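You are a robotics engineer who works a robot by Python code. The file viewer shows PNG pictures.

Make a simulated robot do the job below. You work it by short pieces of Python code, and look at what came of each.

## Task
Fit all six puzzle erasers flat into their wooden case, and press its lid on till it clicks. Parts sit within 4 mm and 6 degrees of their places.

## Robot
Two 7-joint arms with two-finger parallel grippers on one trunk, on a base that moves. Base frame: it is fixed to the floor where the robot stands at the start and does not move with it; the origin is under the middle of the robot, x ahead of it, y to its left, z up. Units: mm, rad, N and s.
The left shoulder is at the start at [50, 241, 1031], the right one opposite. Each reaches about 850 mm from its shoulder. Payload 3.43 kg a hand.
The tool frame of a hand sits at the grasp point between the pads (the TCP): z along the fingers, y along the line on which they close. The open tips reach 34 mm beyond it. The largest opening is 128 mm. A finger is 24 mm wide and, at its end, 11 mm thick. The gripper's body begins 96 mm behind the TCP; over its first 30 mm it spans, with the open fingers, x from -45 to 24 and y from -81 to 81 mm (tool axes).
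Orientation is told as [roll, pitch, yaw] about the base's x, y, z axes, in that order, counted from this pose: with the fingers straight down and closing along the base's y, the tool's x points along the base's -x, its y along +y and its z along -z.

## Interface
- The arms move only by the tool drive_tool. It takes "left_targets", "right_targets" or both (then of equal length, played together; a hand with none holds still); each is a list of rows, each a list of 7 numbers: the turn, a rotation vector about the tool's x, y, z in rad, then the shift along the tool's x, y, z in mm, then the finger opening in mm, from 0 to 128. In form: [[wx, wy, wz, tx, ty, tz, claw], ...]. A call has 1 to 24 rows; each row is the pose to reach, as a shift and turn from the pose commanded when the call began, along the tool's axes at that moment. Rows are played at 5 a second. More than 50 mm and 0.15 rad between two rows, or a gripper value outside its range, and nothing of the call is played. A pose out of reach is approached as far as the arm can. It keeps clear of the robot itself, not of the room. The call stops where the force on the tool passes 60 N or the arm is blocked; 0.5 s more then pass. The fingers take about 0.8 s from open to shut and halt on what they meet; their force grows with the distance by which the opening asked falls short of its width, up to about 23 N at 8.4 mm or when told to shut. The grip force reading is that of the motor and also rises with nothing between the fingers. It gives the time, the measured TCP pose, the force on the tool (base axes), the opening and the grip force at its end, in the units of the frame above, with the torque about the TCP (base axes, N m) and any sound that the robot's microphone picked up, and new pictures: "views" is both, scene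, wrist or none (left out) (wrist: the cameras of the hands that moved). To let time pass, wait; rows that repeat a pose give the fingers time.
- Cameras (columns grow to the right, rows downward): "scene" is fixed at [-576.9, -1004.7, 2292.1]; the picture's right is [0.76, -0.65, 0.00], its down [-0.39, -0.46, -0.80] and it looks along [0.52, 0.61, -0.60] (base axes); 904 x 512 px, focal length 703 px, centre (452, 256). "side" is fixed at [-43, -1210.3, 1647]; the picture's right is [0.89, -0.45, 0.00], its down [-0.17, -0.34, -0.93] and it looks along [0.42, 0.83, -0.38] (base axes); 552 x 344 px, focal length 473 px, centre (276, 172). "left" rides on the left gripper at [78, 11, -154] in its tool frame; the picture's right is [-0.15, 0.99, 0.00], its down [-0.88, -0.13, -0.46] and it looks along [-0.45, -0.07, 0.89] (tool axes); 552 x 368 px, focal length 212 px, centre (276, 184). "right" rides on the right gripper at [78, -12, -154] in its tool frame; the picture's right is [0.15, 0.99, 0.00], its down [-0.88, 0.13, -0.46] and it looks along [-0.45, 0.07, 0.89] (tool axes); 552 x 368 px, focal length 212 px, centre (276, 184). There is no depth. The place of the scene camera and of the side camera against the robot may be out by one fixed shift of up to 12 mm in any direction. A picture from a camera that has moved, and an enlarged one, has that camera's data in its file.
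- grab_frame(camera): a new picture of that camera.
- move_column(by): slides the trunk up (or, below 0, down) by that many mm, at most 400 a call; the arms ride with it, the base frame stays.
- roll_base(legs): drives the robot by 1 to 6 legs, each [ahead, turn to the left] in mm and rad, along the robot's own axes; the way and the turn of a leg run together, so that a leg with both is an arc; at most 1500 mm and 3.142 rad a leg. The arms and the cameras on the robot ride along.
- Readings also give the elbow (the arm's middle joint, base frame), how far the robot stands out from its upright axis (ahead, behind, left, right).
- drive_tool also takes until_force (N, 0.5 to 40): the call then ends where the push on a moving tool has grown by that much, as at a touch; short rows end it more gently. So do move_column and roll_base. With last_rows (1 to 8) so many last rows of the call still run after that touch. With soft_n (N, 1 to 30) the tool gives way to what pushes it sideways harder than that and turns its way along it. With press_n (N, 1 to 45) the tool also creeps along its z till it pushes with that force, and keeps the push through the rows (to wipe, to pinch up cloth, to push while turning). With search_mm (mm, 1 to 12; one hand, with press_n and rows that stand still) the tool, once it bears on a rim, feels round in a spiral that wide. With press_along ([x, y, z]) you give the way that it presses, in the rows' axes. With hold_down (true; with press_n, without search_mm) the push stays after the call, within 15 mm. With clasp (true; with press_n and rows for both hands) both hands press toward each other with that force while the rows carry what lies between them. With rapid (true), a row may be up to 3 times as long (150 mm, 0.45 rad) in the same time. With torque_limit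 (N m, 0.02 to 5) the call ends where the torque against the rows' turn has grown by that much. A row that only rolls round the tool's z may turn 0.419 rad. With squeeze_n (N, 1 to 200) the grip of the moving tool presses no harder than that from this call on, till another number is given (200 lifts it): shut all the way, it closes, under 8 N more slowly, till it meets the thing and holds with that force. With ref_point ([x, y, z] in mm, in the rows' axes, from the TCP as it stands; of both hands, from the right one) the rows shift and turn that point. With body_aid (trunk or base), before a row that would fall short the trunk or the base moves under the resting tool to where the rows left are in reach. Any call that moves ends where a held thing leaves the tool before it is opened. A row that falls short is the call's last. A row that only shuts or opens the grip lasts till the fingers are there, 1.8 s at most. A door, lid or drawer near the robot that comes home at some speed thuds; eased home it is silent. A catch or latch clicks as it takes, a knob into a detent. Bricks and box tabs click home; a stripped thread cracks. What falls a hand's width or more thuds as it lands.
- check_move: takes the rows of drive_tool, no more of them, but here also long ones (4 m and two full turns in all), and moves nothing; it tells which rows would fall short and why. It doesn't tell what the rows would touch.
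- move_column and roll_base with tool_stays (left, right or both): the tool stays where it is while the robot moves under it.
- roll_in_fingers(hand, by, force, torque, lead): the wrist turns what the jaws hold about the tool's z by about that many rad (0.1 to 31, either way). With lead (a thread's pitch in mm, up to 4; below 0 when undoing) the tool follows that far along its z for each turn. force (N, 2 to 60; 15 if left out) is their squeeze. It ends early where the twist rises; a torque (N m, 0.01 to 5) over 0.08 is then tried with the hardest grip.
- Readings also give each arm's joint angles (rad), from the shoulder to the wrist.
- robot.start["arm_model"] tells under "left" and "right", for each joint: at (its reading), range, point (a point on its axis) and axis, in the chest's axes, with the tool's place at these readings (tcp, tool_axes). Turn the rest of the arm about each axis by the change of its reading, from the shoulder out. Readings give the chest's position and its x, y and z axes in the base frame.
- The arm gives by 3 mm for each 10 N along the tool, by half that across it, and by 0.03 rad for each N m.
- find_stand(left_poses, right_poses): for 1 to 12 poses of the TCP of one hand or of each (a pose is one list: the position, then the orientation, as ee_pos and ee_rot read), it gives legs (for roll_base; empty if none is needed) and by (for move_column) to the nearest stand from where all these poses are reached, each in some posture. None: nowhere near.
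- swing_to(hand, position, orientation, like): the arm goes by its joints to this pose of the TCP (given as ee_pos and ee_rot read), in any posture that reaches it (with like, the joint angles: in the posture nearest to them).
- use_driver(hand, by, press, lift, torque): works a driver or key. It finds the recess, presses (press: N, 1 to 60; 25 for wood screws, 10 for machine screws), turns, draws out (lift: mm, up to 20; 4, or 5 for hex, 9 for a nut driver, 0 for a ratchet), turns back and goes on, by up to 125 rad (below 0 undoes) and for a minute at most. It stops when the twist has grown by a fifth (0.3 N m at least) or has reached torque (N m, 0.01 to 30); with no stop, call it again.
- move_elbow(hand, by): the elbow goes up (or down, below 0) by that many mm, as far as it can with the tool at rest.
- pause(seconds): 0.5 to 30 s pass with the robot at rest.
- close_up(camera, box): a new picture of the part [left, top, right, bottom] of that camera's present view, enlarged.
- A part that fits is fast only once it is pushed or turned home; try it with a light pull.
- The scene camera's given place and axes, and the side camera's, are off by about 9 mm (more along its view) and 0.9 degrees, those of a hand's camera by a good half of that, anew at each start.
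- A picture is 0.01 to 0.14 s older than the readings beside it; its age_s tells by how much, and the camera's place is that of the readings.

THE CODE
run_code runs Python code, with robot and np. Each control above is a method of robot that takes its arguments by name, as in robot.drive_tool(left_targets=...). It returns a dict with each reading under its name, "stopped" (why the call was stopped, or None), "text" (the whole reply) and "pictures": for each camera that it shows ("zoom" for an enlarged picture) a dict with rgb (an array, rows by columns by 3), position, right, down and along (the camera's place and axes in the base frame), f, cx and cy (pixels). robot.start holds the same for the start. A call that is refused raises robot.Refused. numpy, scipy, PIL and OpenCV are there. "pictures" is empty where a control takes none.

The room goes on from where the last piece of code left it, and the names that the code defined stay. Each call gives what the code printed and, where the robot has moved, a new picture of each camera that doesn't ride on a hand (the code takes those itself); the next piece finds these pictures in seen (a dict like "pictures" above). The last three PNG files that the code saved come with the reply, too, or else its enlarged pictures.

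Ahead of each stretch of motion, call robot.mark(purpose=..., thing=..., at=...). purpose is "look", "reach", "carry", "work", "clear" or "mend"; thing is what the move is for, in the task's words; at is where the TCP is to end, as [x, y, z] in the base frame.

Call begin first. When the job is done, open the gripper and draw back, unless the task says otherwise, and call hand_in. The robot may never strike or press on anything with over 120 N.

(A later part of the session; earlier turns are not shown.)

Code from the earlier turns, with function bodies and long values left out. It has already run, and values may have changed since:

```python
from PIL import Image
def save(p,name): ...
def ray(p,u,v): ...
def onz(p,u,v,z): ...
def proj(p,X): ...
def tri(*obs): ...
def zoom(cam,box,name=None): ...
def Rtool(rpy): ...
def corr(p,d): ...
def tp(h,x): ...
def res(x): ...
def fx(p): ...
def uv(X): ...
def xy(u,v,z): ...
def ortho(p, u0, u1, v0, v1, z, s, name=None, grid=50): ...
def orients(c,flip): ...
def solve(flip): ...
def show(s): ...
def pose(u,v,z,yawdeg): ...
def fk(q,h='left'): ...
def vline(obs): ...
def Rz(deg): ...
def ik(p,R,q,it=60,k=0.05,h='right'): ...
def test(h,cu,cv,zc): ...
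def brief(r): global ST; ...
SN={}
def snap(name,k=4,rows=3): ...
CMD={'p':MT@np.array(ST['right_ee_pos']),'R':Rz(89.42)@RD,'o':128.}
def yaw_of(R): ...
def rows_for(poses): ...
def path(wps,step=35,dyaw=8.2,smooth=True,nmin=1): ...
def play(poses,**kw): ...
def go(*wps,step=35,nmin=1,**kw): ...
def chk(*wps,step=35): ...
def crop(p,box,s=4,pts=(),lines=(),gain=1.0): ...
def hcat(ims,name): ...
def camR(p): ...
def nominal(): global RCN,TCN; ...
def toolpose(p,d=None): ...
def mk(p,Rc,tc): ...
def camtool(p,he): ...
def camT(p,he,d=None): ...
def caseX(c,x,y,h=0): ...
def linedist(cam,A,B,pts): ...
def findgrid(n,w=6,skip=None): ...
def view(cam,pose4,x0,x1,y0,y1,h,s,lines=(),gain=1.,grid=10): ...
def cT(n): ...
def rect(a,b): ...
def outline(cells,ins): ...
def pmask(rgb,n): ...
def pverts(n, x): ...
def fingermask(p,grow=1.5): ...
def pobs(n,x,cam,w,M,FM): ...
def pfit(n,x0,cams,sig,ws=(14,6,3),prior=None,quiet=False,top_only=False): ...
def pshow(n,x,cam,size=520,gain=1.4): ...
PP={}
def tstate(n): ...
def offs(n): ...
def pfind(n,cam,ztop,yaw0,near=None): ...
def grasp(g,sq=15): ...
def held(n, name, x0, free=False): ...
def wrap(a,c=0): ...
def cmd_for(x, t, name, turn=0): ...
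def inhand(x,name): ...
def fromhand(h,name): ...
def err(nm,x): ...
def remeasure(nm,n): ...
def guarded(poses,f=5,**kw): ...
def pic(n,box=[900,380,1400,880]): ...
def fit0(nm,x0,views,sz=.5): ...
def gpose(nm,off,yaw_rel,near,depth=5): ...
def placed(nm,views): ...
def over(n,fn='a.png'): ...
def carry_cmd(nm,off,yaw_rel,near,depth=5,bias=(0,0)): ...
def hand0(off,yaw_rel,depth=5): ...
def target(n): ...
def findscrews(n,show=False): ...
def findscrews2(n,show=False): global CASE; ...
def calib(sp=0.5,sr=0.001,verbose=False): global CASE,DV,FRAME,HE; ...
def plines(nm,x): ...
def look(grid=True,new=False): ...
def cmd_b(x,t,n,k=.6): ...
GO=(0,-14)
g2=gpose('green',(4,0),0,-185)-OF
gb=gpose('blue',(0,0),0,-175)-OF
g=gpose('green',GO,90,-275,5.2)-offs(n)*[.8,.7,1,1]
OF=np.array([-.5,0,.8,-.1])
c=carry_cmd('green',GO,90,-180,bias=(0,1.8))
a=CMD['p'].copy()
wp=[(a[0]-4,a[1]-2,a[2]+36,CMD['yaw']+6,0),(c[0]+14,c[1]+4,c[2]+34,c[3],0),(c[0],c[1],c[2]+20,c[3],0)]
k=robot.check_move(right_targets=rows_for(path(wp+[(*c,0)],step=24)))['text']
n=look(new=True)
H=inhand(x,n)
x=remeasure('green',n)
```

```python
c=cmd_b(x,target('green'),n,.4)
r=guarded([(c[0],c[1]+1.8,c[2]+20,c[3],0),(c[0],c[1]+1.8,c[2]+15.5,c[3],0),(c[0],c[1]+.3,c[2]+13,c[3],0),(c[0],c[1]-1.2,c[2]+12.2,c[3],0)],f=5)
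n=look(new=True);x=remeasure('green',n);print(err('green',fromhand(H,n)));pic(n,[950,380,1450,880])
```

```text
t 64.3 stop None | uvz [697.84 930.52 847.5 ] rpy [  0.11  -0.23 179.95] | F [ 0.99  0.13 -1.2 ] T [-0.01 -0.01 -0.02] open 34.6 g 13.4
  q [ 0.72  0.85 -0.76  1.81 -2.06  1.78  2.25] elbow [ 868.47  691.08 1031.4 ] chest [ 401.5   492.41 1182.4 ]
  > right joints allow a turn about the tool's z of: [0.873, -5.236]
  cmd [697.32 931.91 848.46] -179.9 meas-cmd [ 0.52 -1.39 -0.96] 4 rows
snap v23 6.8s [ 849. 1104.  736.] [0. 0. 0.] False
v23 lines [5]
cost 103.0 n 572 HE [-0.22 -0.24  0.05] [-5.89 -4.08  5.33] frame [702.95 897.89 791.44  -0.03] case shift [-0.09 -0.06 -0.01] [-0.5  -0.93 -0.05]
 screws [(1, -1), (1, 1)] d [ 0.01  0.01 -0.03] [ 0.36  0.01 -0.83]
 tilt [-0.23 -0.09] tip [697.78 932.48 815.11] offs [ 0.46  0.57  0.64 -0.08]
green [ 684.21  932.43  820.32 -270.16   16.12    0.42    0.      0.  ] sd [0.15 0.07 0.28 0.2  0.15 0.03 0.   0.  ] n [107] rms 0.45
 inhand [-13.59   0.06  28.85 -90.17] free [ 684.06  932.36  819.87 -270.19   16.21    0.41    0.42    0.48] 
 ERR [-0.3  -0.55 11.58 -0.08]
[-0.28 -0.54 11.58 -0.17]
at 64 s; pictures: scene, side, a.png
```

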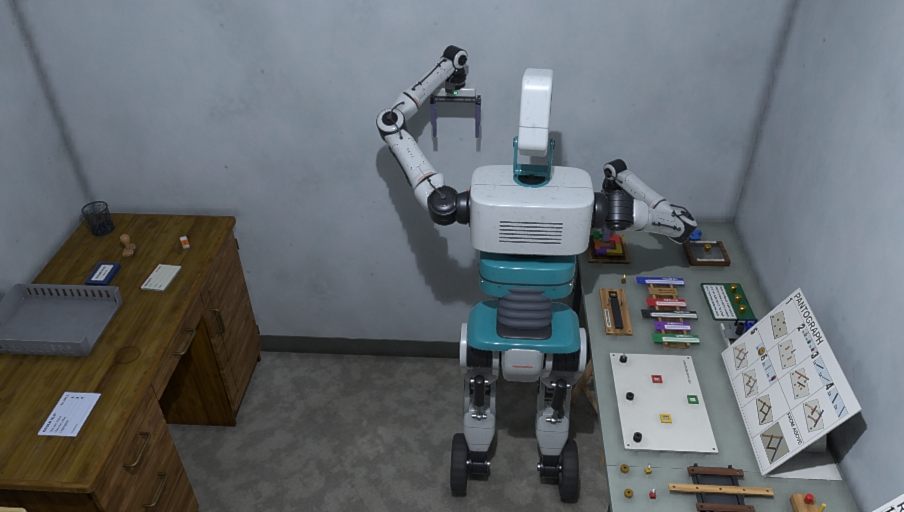

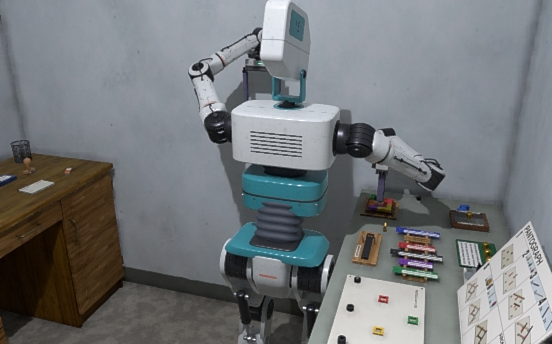

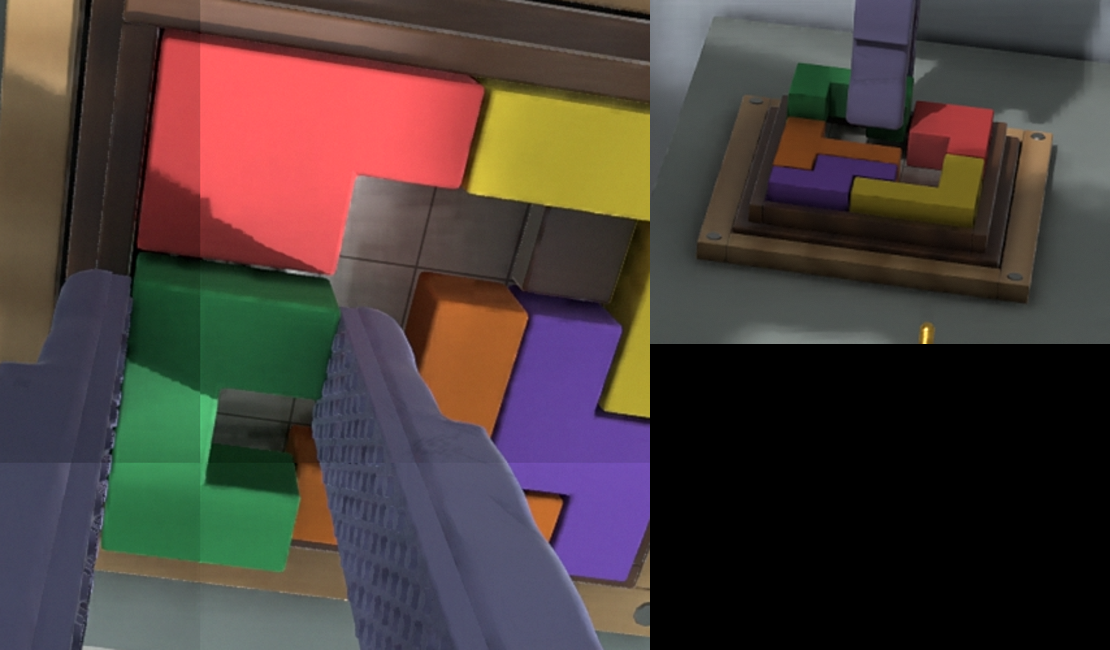

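```python
c=cmd_for(x,target('green'),n)
r=guarded([(c[0]+.2,c[1]-1.1,c[2]+10.5,c[3],0),(c[0]+.2,c[1]-1.0,c[2]+7,c[3],0),(c[0]+.1,c[1],c[2]+3.5,c[3],0),(c[0],c[1]+.6,c[2]+.4,c[3],0)],f=5)
n=look();x=remeasure('green',n);print(err('green',fromhand(H,n)));pic(n,[950,380,1450,880])
```

```text
t 65.6 stop None | uvz [699.2  931.99 837.6 ] rpy [  0.11  -0.11 179.83] | F [0.29 0.28 0.  ] T [ 0.    0.03 -0.01] open 34.6 g 13.0
  q [ 0.7   0.85 -0.76  1.8  -2.07  1.76  2.24] elbow [ 864.34  689.16 1025.9 ] chest [ 401.5   492.41 1182.4 ]
  > right joints allow a turn about the tool's z of: [0.873, -5.236]
  cmd [697.62 933.08 837.28] -179.83 meas-cmd [ 1.59 -1.09  0.32] 4 rows
snap v24 9.5s [ 849. 1104.  736.] [0. 0. 0.] False
v24 lines []
cost 103.3 n 582 HE [-0.22 -0.24  0.05] [-5.89 -4.1   5.33] frame [702.96 897.87 791.45  -0.03] case shift [-0.09 -0.06 -0.01] [-0.5  -0.93 -0.05]
 screws [(1, -1), (1, 1)] d [0.01 0.   0.01] [-0.06  0.33 -0.21]
 tilt [-0.22 -0.05] tip [698.32 933.09 804.11] offs [ 0.7   0.01  0.82 -0.19]
green [685.04 933.14 809.92  89.92  16.13   0.41   0.     0.  ] sd [0.2  0.08 0.34 0.22 0.15 0.03 0.   0.  ] n [85] rms 0.21
 inhand [-13.3   -0.04  28.24 -90.06] free [685.27 933.14 810.28  89.68  16.15   0.41   0.42   0.14] 
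 ERR [ 0.53  0.18  1.17 -0.  ]
[ 0.25  0.1   0.56 -0.21]
at 66 s; pictures: scene, side, a.png
```

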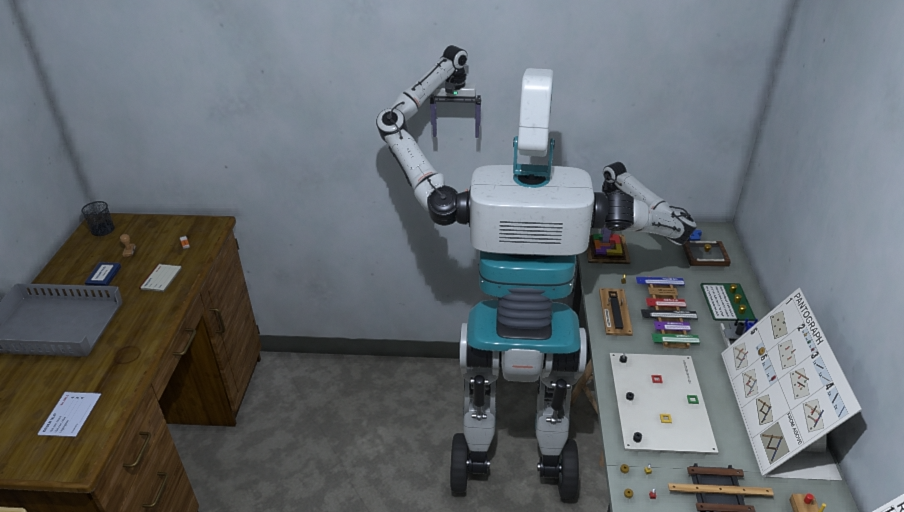

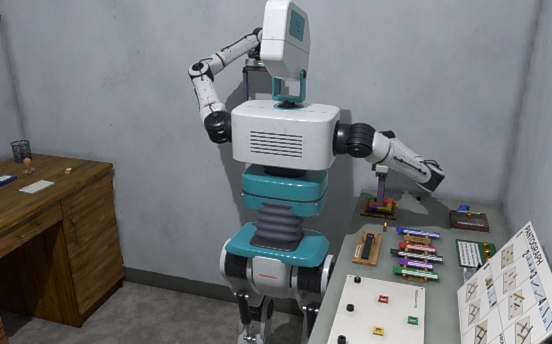

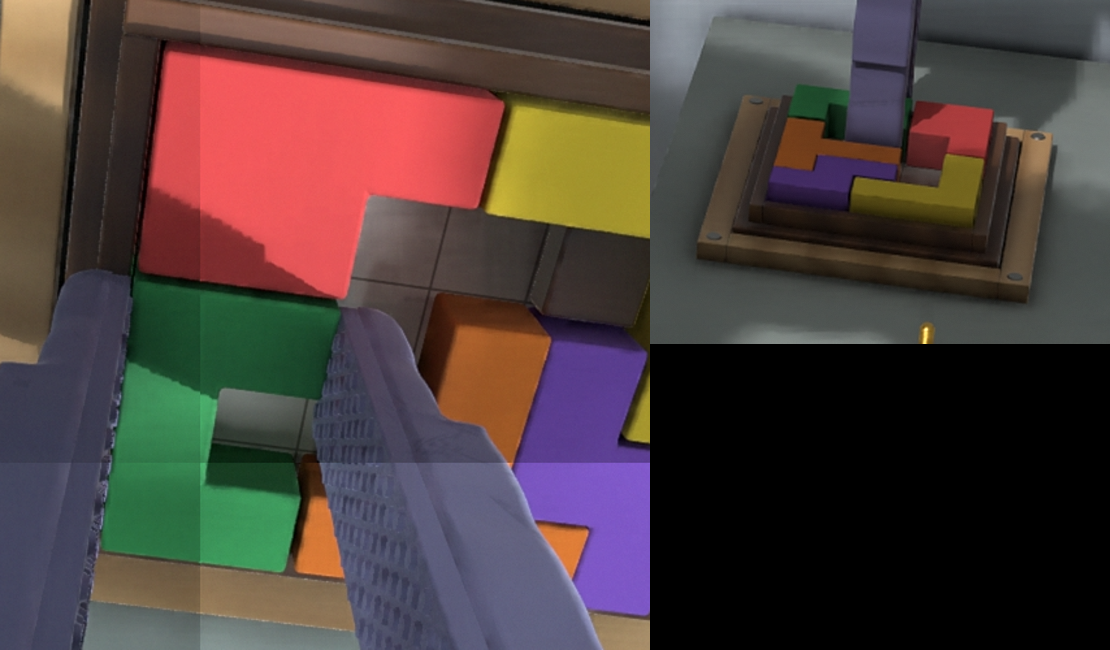

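```python
ZT=CASE[2]+4.9;PP['blue']=fit0('blue',PP['blue'],['v9','v21'])
a=np.r_[CMD['p'],CMD['yaw']];OF=np.array([0,-.5,.8,-.1]);g=gpose('blue',(0,0),180,-175,4.3)-OF;print(g)
wp1=[(a[0],a[1],a[2]+20,a[3],43),(a[0]+14,a[1]+2,a[2]+38,a[3],64)]
wp2=[(g[0]-30,g[1]-2,868,g[3],64),(g[0],g[1],g[2]+11,g[3],64)]
k=robot.check_move(right_targets=rows_for(path(wp1+wp2+[(*g,64)],step=28)))['text'];print(k)
robot.mark(purpose='clear',thing='green eraser',at=list(xy(*wp1[-1][:3])))
play([(*a,43)]);go(*wp1,step=16)
n=look(new=True);PL={k:placed(k,[n]) for k in('green','red','orange','yellow','purple')};pic(n,[950,380,1450,880])
```

```text
blue [1025.48  981.1   796.57    7.55   15.48    0.41   -0.      0.  ] sd [0.06 0.03 0.13 0.07 0.13 0.03 0.   0.  ] n [150, 196] rms 0.56
[1025.48  981.6   825.47 -172.35]
every row is in reach
t 66.4 stop None | uvz [699.  932.2 837.3] rpy [  0.11  -0.11 179.83] | F [-0.07  0.07  0.6 ] T [ 0.01 -0.    0.04] open 42.7 g 0.1
  q [ 0.7   0.85 -0.77  1.8  -2.07  1.76  2.24] elbow [ 864.34  689.16 1025.9 ] chest [ 401.5   492.41 1182.4 ]
  > right joints allow a turn about the tool's z of: [0.873, -5.236]
  cmd [697.62 933.08 837.28] -179.83 meas-cmd [ 1.38 -0.88  0.02] 1 rows
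t 67.6 stop None | uvz [710.7 934.5 874.5] rpy [  0.    -0.23 179.95] | F [ 0.44  1.27 -0.3 ] T [ 0.01 -0.01  0.  ] open 63.5 g 0.0
  q [ 0.81  0.91 -0.79  1.82 -1.97  1.79  2.24] elbow [ 881.67  693.84 1053.2 ] chest [ 400.16  492.78 1181.4 ]
  > right joints allow a turn about the tool's z of: [0.873, -5.236]
  cmd [711.62 935.08 875.28] -179.83 meas-cmd [-0.92 -0.59 -0.78] 3 rows
snap v25 11.1s [ 849. 1104.  736.] [0. 0. 0.] False
v25 lines [1]
cost 103.7 n 595 HE [-0.22 -0.24  0.05] [-5.89 -4.09  5.32] frame [702.95 897.87 791.44  -0.03] case shift [-0.09 -0.06 -0.01] [-0.5  -0.93 -0.05]
 screws [(1, -1), (1, 1)] d [-0.01 -0.01  0.01] [ 0.14 -0.18  0.31]
 tilt [-0.25 -0.04] tip [711.95 935.12 841.08] offs [ 0.34  0.03 -0.21 -0.13]
green [684.63 933.33 808.77  89.78  16.3    0.43   0.     0.  ] sd [0.22 0.05 0.44 0.12 0.3  0.04 0.   0.  ] n [116] rms 0.19
  placed green [ 0.12  0.36  0.02 -0.14]
red [730.27 923.77 808.74 270.16  16.3    0.4    0.     0.  ] sd [0.11 0.06 0.42 0.12 0.3  0.04 0.   0.  ] n [109] rms 0.15
  placed red [ 0.78 -0.14 -0.    0.24]
orange [684.81 887.97 808.74 179.94  16.3    0.4    0.    -0.  ] sd [ 0.6  20.    1.    0.46  0.3   0.05  0.    0.  ] n [25] rms 0.08
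  placed orange [ 0.37 -0.   -0.    0.02]
yellow [720.81 869.73 808.74 179.71  16.3    0.4   -0.     0.  ] sd [0.26 0.51 1.   0.14 0.3  0.05 0.   0.  ] n [75] rms 0.07
  placed yellow [ 0.39 -0.19  0.   -0.21]
purple [684.4  861.25 808.74  -0.07  16.3    0.4   -0.     0.  ] sd [20.    2.16  1.    5.38  0.3   0.05  0.    0.  ] n [4] rms 0.00
  placed purple [ 0.    0.28 -0.    0.01]
at 68 s; pictures: scene, side, a.png
```

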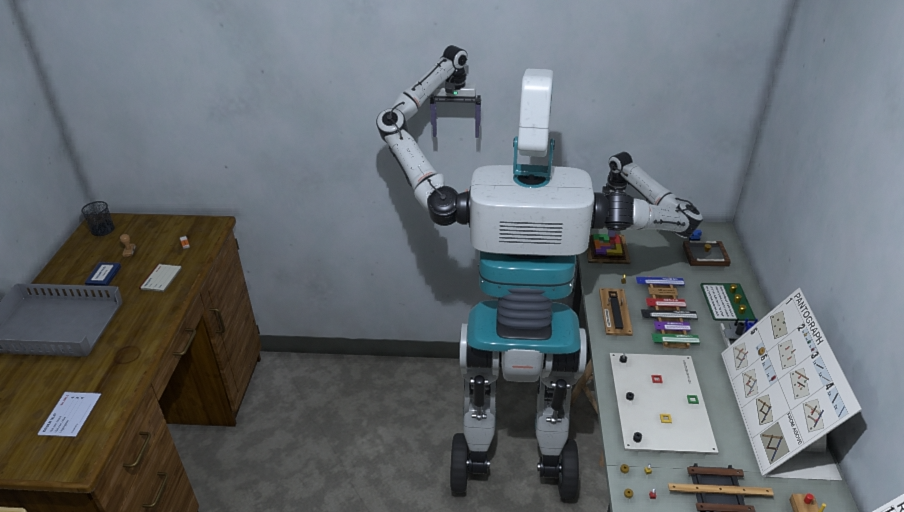

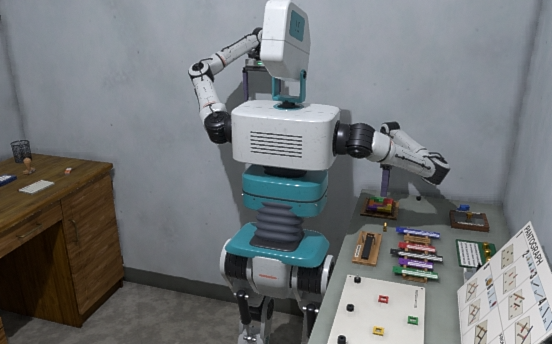

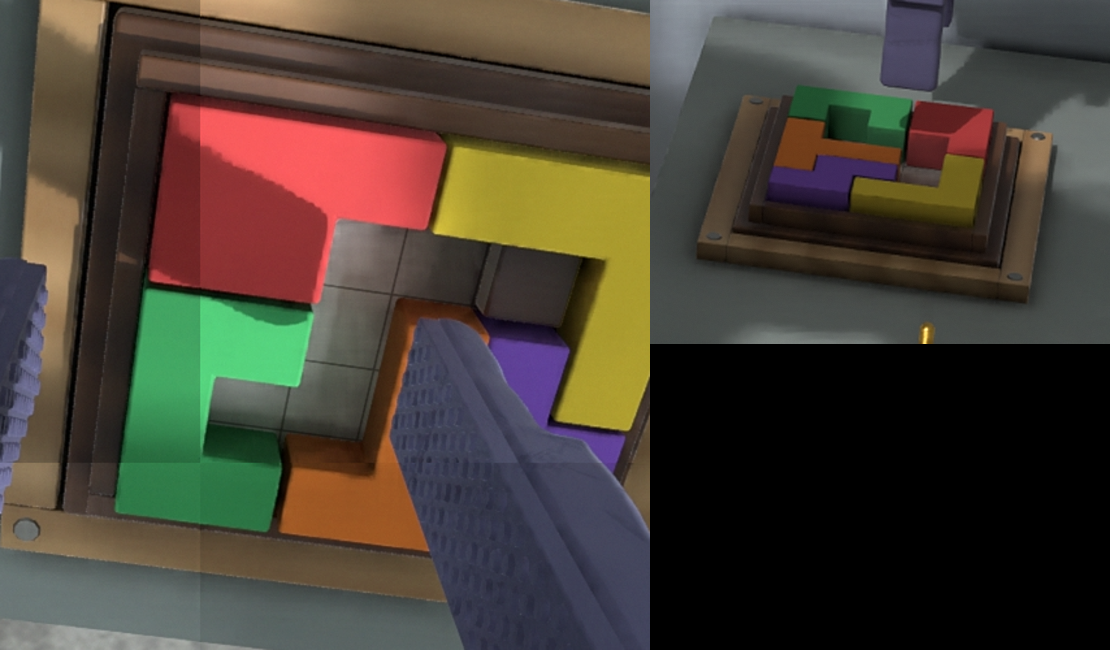

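```python
view(cT(n),CASE,-50,50,-25,58,17.3,10,sum([plines(k,np.r_[target(k),16.3,.4,0,0]) for k in('blue','orange')],[]),1.4).save('b.png')
robot.mark(purpose='reach',thing='blue eraser',at=list(xy(*g[:3])))
go(*wp2,step=32)
n=look(grid=False);PP['blue']=fit0('blue',PP['blue'],[n],2);over(n)
```

```text
t 70.3 stop None | uvz [1024.99  980.33  836.3 ] rpy [  0.11  -0.29 187.45] | F [ 0.42 -0.01  0.5 ] T [ 0.02 -0.02 -0.03] open 63.5 g 0.1
  q [ 1.05  0.93 -0.79  0.62 -2.02  1.52  1.01] elbow [ 887.76  717.01 1098.1 ] chest [ 400.09  492.71 1181.4 ]
  > right joints allow a turn about the tool's z of: [1.92, -4.014]
  cmd [1025.48  981.6   836.47] -172.35 meas-cmd [-0.49 -1.27 -0.17] 11 rows
snap v26 10.7s [ 849. 1104.  736.] [0. 0. 0.] False
 tilt [-0.37 -0.07] tip [1025.2   980.61  802.93] offs [-0.28 -0.99  0.46 -0.11]
blue [1026.21  981.3   795.79    7.47   16.32    0.39   -0.      0.  ] sd [0.11 0.04 0.29 0.08 0.2  0.03 0.   0.  ] n [191] rms 0.29
at 70 s; pictures: scene, side, b.png, a.png
```

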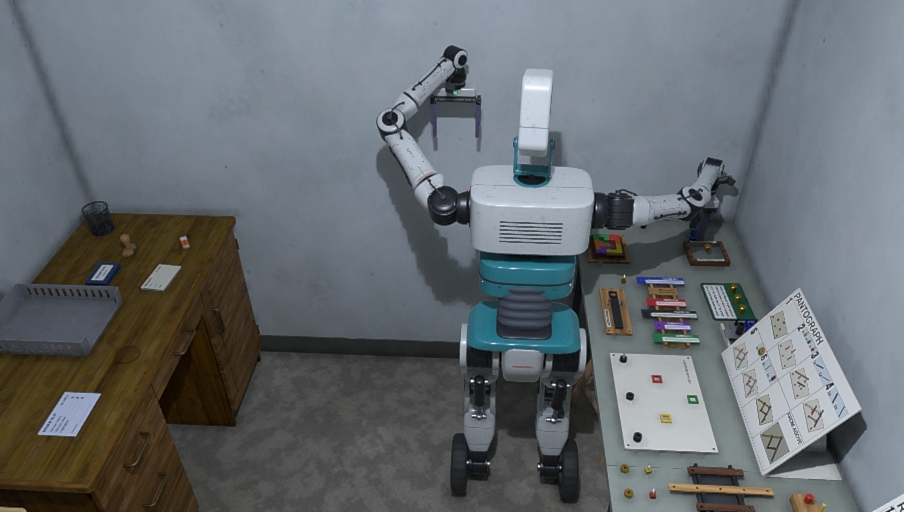

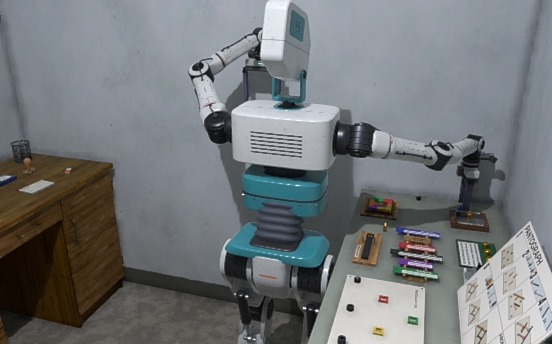

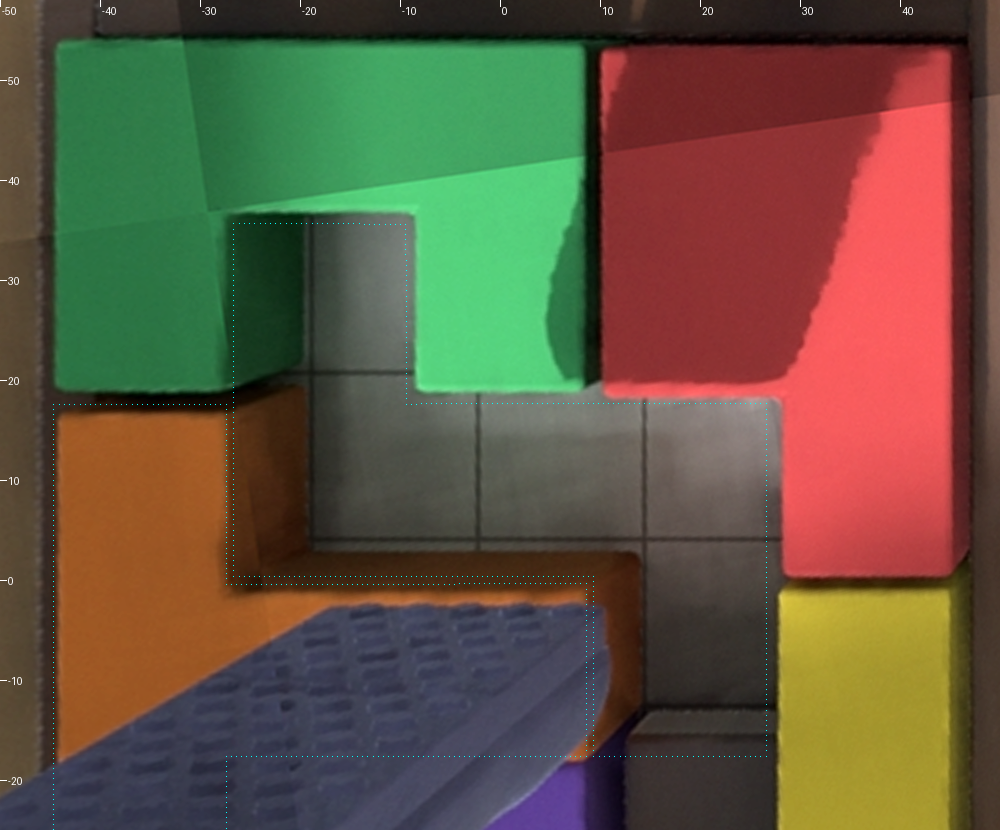

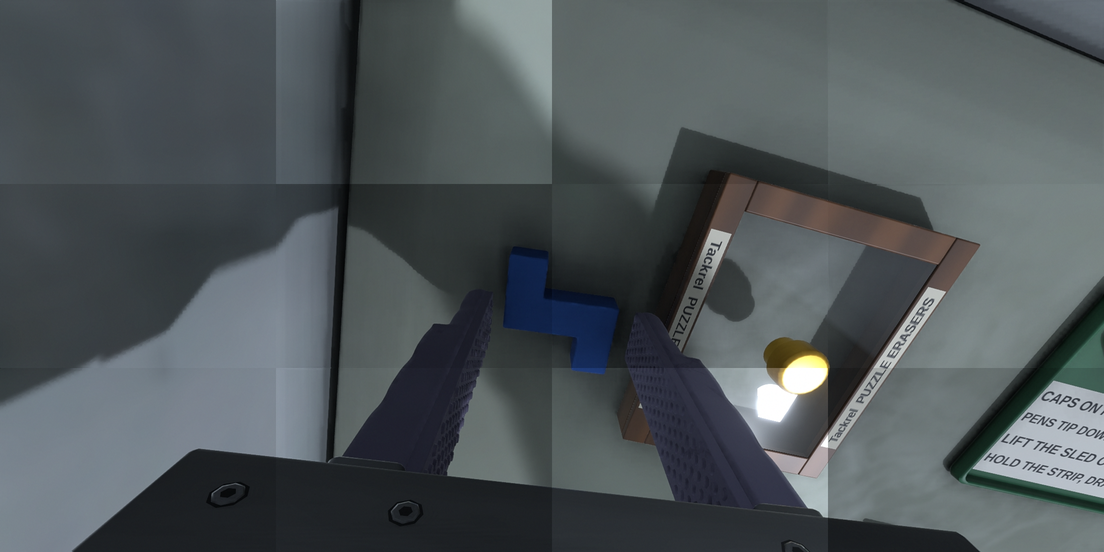

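```python
g=gpose('blue',(0,0),180,-175,4.4)-offs(n)*[.8,.7,1,1];grasp(g);assert 50<ST['right_opening']<55
H=hand0((0,0),180,4.4);OF=np.array([.6,0,.8,-.1]);c=carry_cmd('blue',(0,0),180,-90,4.4,bias=(.2,-.2));a=CMD['p'].copy();print(c)
wp=[(a[0]-4,a[1],a[2]+40,CMD['yaw']+3,0),(c[0]+14,c[1]+4,c[2]+34,c[3],0),(c[0],c[1],c[2]+21,c[3],0)]
k=robot.check_move(right_targets=rows_for(path(wp+[(*c,0)],step=26)))['text'];print(k);assert 'every row' in k
robot.mark(purpose='carry',thing='blue eraser',at=list(xy(*c[:3])))
go(*wp,step=26)
n=look();x=pfit('blue',fromhand(H,n),[cT(n)],[20,20,1,10,.2,.03,.001,.001]);H=inhand(x,n);x=remeasure('blue',n);PL={k:placed(k,[n,'v25']) for k in('green','red','orange','yellow','purple')};pic(n,[880,330,1380,830])
```

```text
t 71.8 stop None | uvz [1027.54  980.29  823.2 ] rpy [  0.17  -0.11 187.4 ] | F [ 0.08  0.64 -0.3 ] T [-0.02  0.01 -0.04] open 52.5 g 12.6
  q [ 1.05  0.91 -0.79  0.57 -2.03  1.49  0.99] elbow [ 879.93  722.65 1094.  ] chest [ 400.16  492.78 1181.4 ]
  > right joints allow a turn about the tool's z of: [2.094, -4.014]
  cmd [1026.44  981.99  824.93] -172.41 meas-cmd [ 1.09 -1.7  -1.73] 3 rows
[702.07 905.74 837.54 -89.98]
every row is in reach
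t 75.3 stop None | uvz [701.3  903.38 857.8 ] rpy [ -0.06   0.11 -90.32] | F [ 0.14 -0.29 -0.9 ] T [-0.03  0.    0.  ] open 52.4 g 13.3
  q [ 0.81  1.   -0.91  1.94 -1.93  1.69  0.78] elbow [ 899.   676.1 1064. ] chest [ 400.23  492.71 1181.4 ]
  > right joints allow a turn about the tool's z of: [2.269, -3.84]
  cmd [702.07 905.74 858.54] -89.98 meas-cmd [-0.76 -2.36 -0.74] 15 rows
snap v27 9.7s [ 849. 1104.  736.] [0. 0. 0.] False
v27 lines []
cost 104.4 n 605 HE [-0.22 -0.24  0.05] [-5.88 -4.1   5.29] frame [702.96 897.86 791.44  -0.03] case shift [-0.09 -0.06 -0.01] [-0.5  -0.93 -0.05]
 screws [(-1, 1), (1, 1)] d [0.01 0.   0.  ] [-0.23  0.2   0.43]
 tilt [-0.13  0.09] tip [701.6  905.55 824.81] offs [-0.47 -0.19  0.27 -0.29]
blue [ 701.53  905.02  829.88 -270.16   16.48    0.38    0.      0.  ] sd [0.04 0.11 0.26 0.08 0.16 0.02 0.   0.  ] n [142] rms 0.21
blue [ 701.54  904.98  829.83 -270.16   16.58    0.38    0.      0.  ] sd [0.04 0.1  0.24 0.08 0.16 0.02 0.   0.  ] n [142] rms 0.20
 inhand [  -0.56   -0.07   28.98 -179.89] free [ 701.54  904.95  829.82 -270.17   16.6     0.38    0.18    0.01] 
 ERR [-0.94 -0.95 21.09 -0.08]
green [684.53 933.31 808.55  89.86  16.3    0.41  -0.     0.  ] sd [0.03 0.03 0.13 0.08 0.3  0.03 0.   0.  ] n [126, 115] rms 0.26
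  placed green [ 0.01  0.35 -0.2  -0.06]
red [730.18 923.73 808.38 270.15  16.3    0.38   0.     0.  ] sd [0.03 0.04 0.16 0.1  0.3  0.04 0.   0.  ] n [52, 109] rms 0.20
  placed red [ 0.68 -0.17 -0.36  0.24]
orange [684.74 887.26 808.62 179.98  16.3    0.4   -0.     0.  ] sd [0.11 0.15 0.27 0.24 0.3  0.05 0.   0.  ] n [38, 24] rms 0.16
  placed orange [ 0.29 -0.7  -0.12  0.06]
yellow [720.88 869.81 808.9  179.78  16.3    0.4    0.    -0.  ] sd [0.1  0.2  0.33 0.11 0.3  0.05 0.   0.  ] n [48, 75] rms 0.12
  placed yellow [ 0.46 -0.1   0.16 -0.14]
purple [684.49 861.11 808.8    0.07  16.3    0.41   0.    -0.  ] sd [0.07 0.32 0.5  0.21 0.3  0.04 0.   0.  ] n [61, 4] rms 0.16
  placed purple [0.08 0.15 0.06 0.15]
at 75 s; pictures: scene, side, a.png
```

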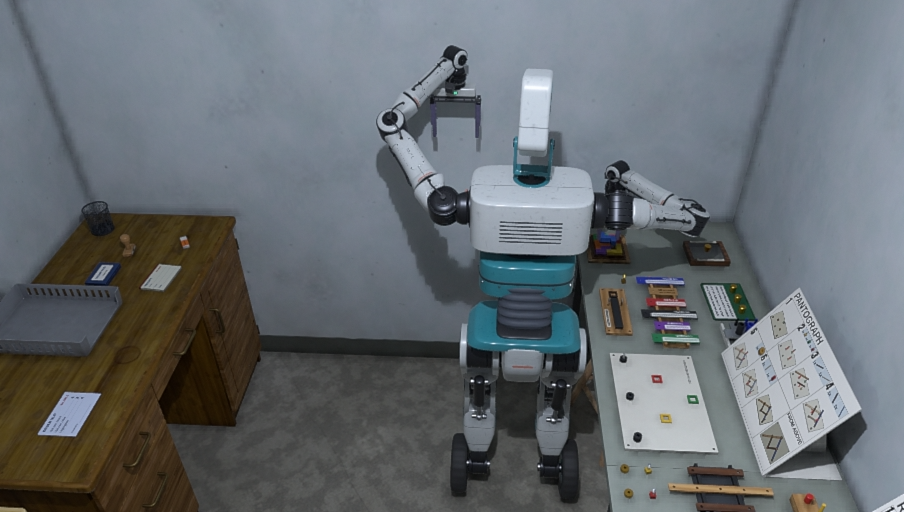

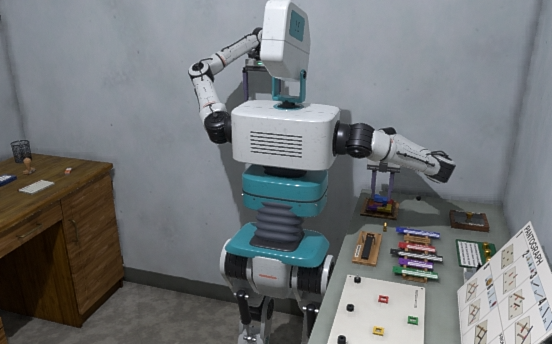

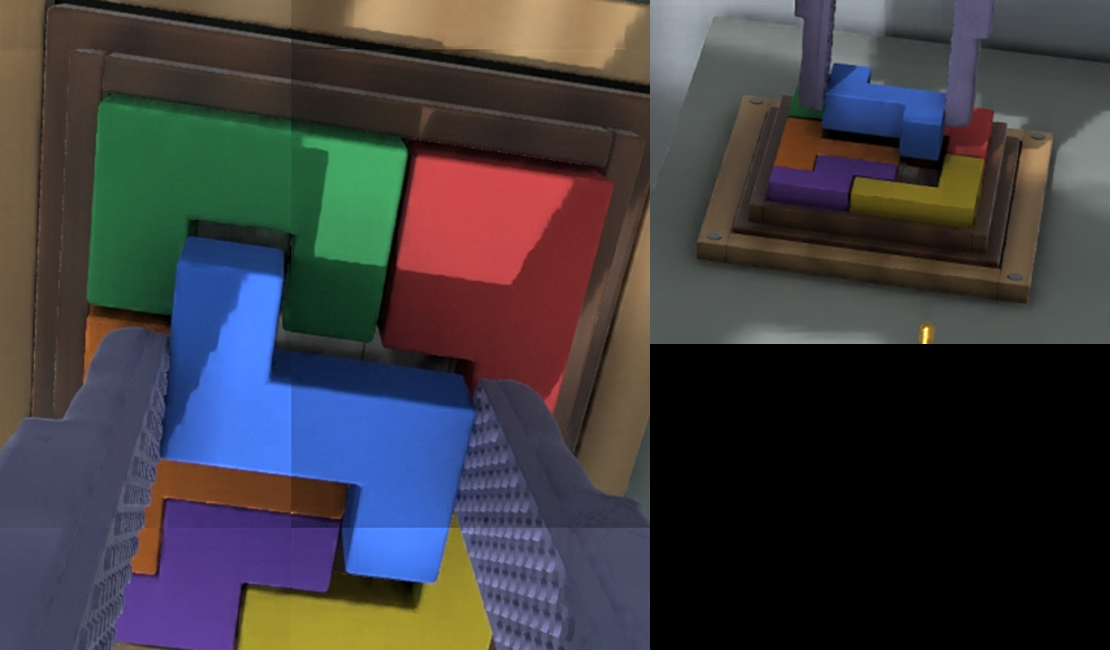

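```python
aim=target('blue')+[.15,-.3,0,0];c=cmd_for(x,aim,n)
go((c[0]-.2,c[1],c[2]+19.3,c[3],0))
n=look();x=remeasure('blue',n);e=err('blue',x)-[.15,-.3,0,0]
if abs(e[0])<.75 and abs(e[1])<.9:
    c=cmd_for(x,target('blue')+[.15,-.3,0,0],n);c[:2]+=.35*e[:2]
    r=guarded([(c[0],c[1],c[2]+h,c[3],0) for h in(17,13.5,9.5,5.8)],f=5)
    n=look();print(err('blue',fromhand(H,n)))
pic(n,[880,330,1380,830])
```

```text
t 75.7 stop None | uvz [702.8 904.  856.9] rpy [ -0.17   0.11 -89.97] | F [ 0.56 -0.29 -0.7 ] T [ 0.01 -0.   -0.01] open 52.4 g 13.2
  q [ 0.81  1.   -0.92  1.93 -1.93  1.68  0.76] elbow [ 899.   676.1 1064. ] chest [ 400.16  492.78 1181.4 ]
  > right joints allow a turn about the tool's z of: [2.443, -3.84]
  cmd [702.95 906.39 856.75] -89.9 meas-cmd [-0.16 -2.4   0.15] 1 rows
snap v28 8.1s [ 849. 1104.  736.] [0. 0. 0.] False
v28 lines []
cost 105.8 n 615 HE [-0.22 -0.24  0.05] [-5.85 -4.09  5.22] frame [702.95 897.83 791.52  -0.03] case shift [-0.09 -0.06 -0.01] [-0.5  -0.93 -0.05]
 screws [(-1, 1), (1, 1)] d [ 0.01 -0.    0.02] [ 0.08  0.79 -0.2 ]
 tilt [-0.2 -0. ] tip [702.53 906.64 823.68] offs [-0.43  0.25  0.93  0.06]
blue [ 702.49  906.05  828.67 -269.74   16.55    0.38    0.      0.  ] sd [0.04 0.1  0.24 0.08 0.16 0.02 0.   0.  ] n [143] rms 0.20
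 inhand [  -0.59   -0.05   29.02 -179.9 ] free [ 702.5   906.1   828.79 -269.76   16.56    0.38   -0.04    0.2 ] 
 ERR [ 0.02  0.15 19.84  0.34]
t 76.8 stop None | uvz [703.32 905.76 843.5 ] rpy [ -0.11   0.   -90.32] | F [0.57 0.13 2.  ] T [-0.07 -0.06  0.01] open 52.4 g 13.3
  q [ 0.79  0.99 -0.93  1.92 -1.96  1.66  0.77] elbow [ 899.14  676.38 1062.1 ] chest [ 400.02  492.64 1181.5 ]
  > right joints allow a turn about the tool's z of: [2.443, -3.84]
  cmd [703.04 906.1  842.71] -90.24 meas-cmd [ 0.28 -0.35  0.79] 4 rows
snap v29 6.8s [ 849. 1104.  736.] [0. 0. 0.] False
v29 lines []
cost 109.5 n 625 HE [-0.22 -0.24  0.05] [-5.88 -4.09  5.3 ] frame [702.95 897.87 791.42  -0.03] case shift [-0.09 -0.06 -0.01] [-0.5  -0.93 -0.05]
 screws [(-1, 1), (1, 1)] d [-0.   -0.01 -0.07] [ 0.17 -1.03  0.56]
 tilt [-0.1   0.03] tip [702.56 907.07 810.91] offs [-0.48  0.96  2.2  -0.04]
[ 0.02  0.6   7.26 -0.1 ]
at 77 s; pictures: scene, side, a.png
```

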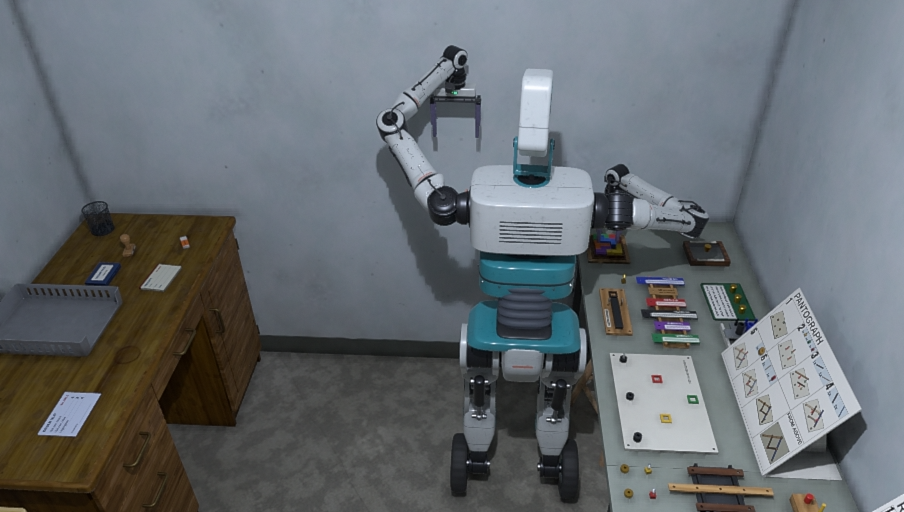

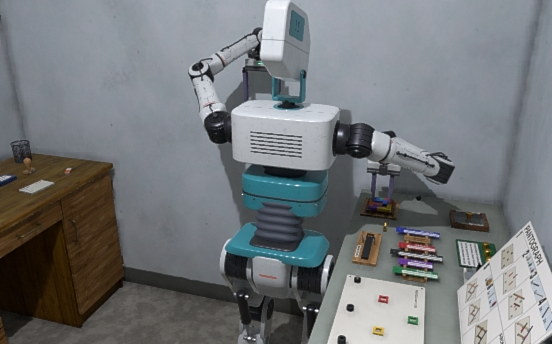

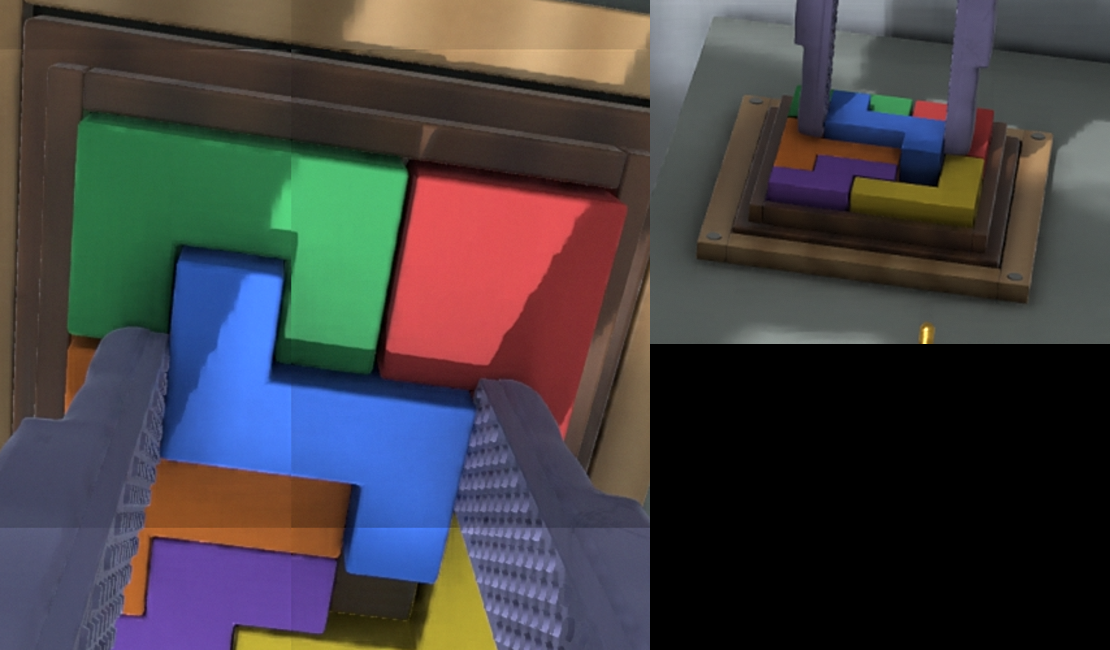

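```python
a=np.r_[CMD['p'],CMD['yaw']]
robot.mark(purpose='clear',thing='blue eraser',at=list(xy(a[0]+12,a[1],a[2]+36)))
play([(*a,62)])
n=look();xb=placed('blue',[n]);pic(n,[880,330,1380,830])
```

```text
t 77.9 stop None | uvz [702.76 906.47 843.8 ] rpy [  0.     0.   -90.26] | F [-0.9   1.07  2.4 ] T [-0.02 -0.06 -0.01] open 61.4 g 0.1
  q [ 0.79  0.99 -0.93  1.92 -1.96  1.66  0.77] elbow [ 899.14  676.38 1062.1 ] chest [ 399.95  492.71 1181.4 ]
  > right joints allow a turn about the tool's z of: [2.443, -3.84]
  cmd [703.04 906.1  842.71] -90.24 meas-cmd [-0.27  0.37  1.09] 1 rows
snap v30 11.2s [ 849. 1104.  736.] [0. 0. 0.] False
v30 lines []
cost 110.2 n 635 HE [-0.22 -0.24  0.05] [-5.86 -4.09  5.25] frame [702.95 897.85 791.47  -0.03] case shift [-0.09 -0.06 -0.01] [-0.5  -0.93 -0.05]
 screws [(-1, 1), (1, 1)] d [ 0.    0.   -0.03] [-0.08  0.49 -0.06]
 tilt [-0.04  0.04] tip [701.95 907.25 810.9 ] offs [-1.09  1.14  2.19 -0.04]
blue [702.73 906.42 808.28  89.73  16.3    0.43  -0.    -0.  ] sd [0.04 0.13 0.31 0.1  0.3  0.03 0.   0.  ] n [130] rms 0.21
  placed blue [ 0.27  0.5  -0.49 -0.19]
at 78 s; pictures: scene, side, a.png
```

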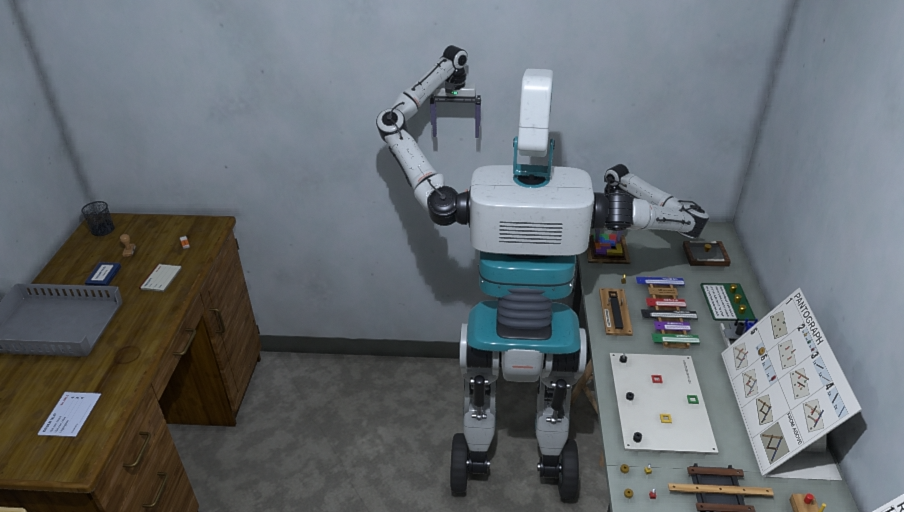

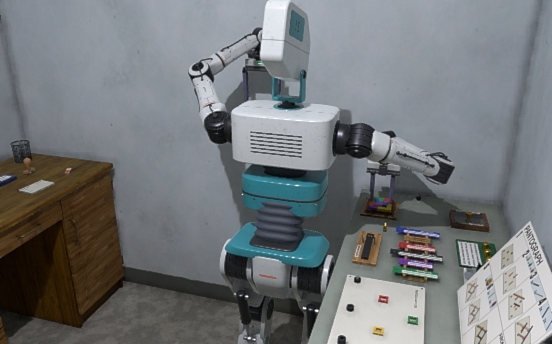

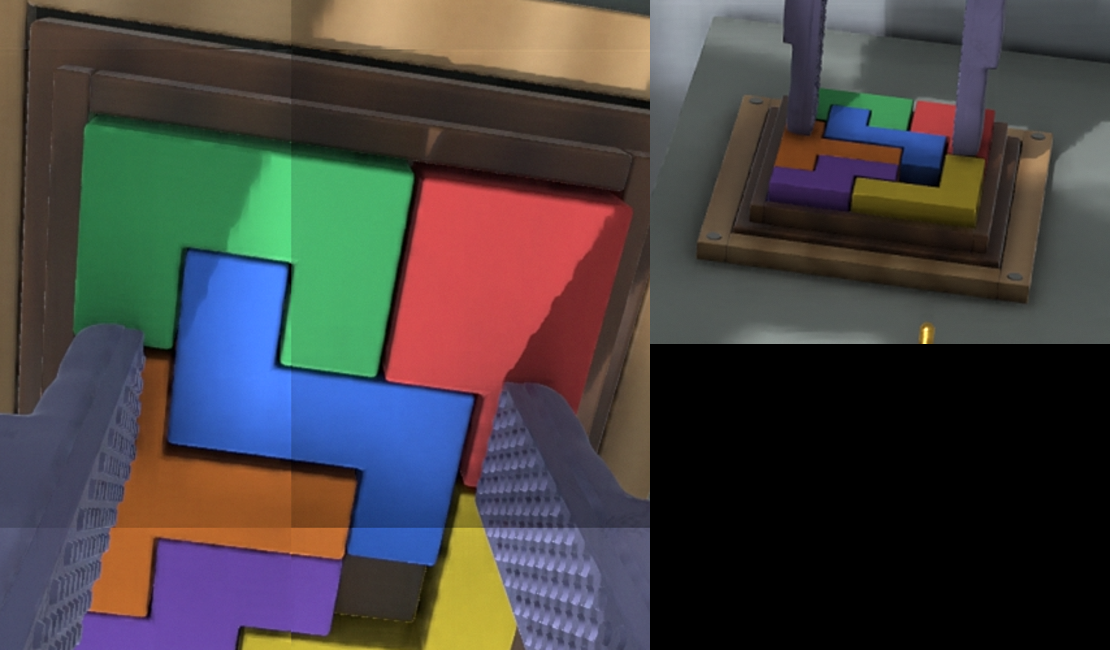

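```python
for nm,a17,a26 in[('++',(1095,168),(728,173)),('+-',(930,409),(980,244)),('--',(682,375),(817,477)),('knob',(898,293),(805,373))]:
    print(nm,tri((cT('v17'),a17[0]*2,a17[1]*2),(cT('v26'),a26[0]*2,a26[1]*2)))
LID=np.array([1042,872,804,2.3])
hcat([view(cT(v),LID,-80,80,-70,70,0,3.4,rect(66,57),1.5) for v in('v17','v26')],'a.png')
hcat([view(cT(v),LID,-80,80,-70,70,0,3.4,rect(66,57),1.5) for v in('v12','v21')],'b.png')
zl=zoom('side',[445,200,495,231],'c.png')
```

```text
++ (array([1104.56,  935.68,  802.04]), [0.5, 0.5])
+- (array([1108.52,  822.15,  802.6 ]), [0.1, 0.1])
-- (array([977.19, 816.38, 802.69]), [0.8, 0.8])
knob (array([1040.5 ,  876.5 ,  822.73]), [0.7, 0.7])
at 78 s; pictures: a.png, b.png, c.png
```

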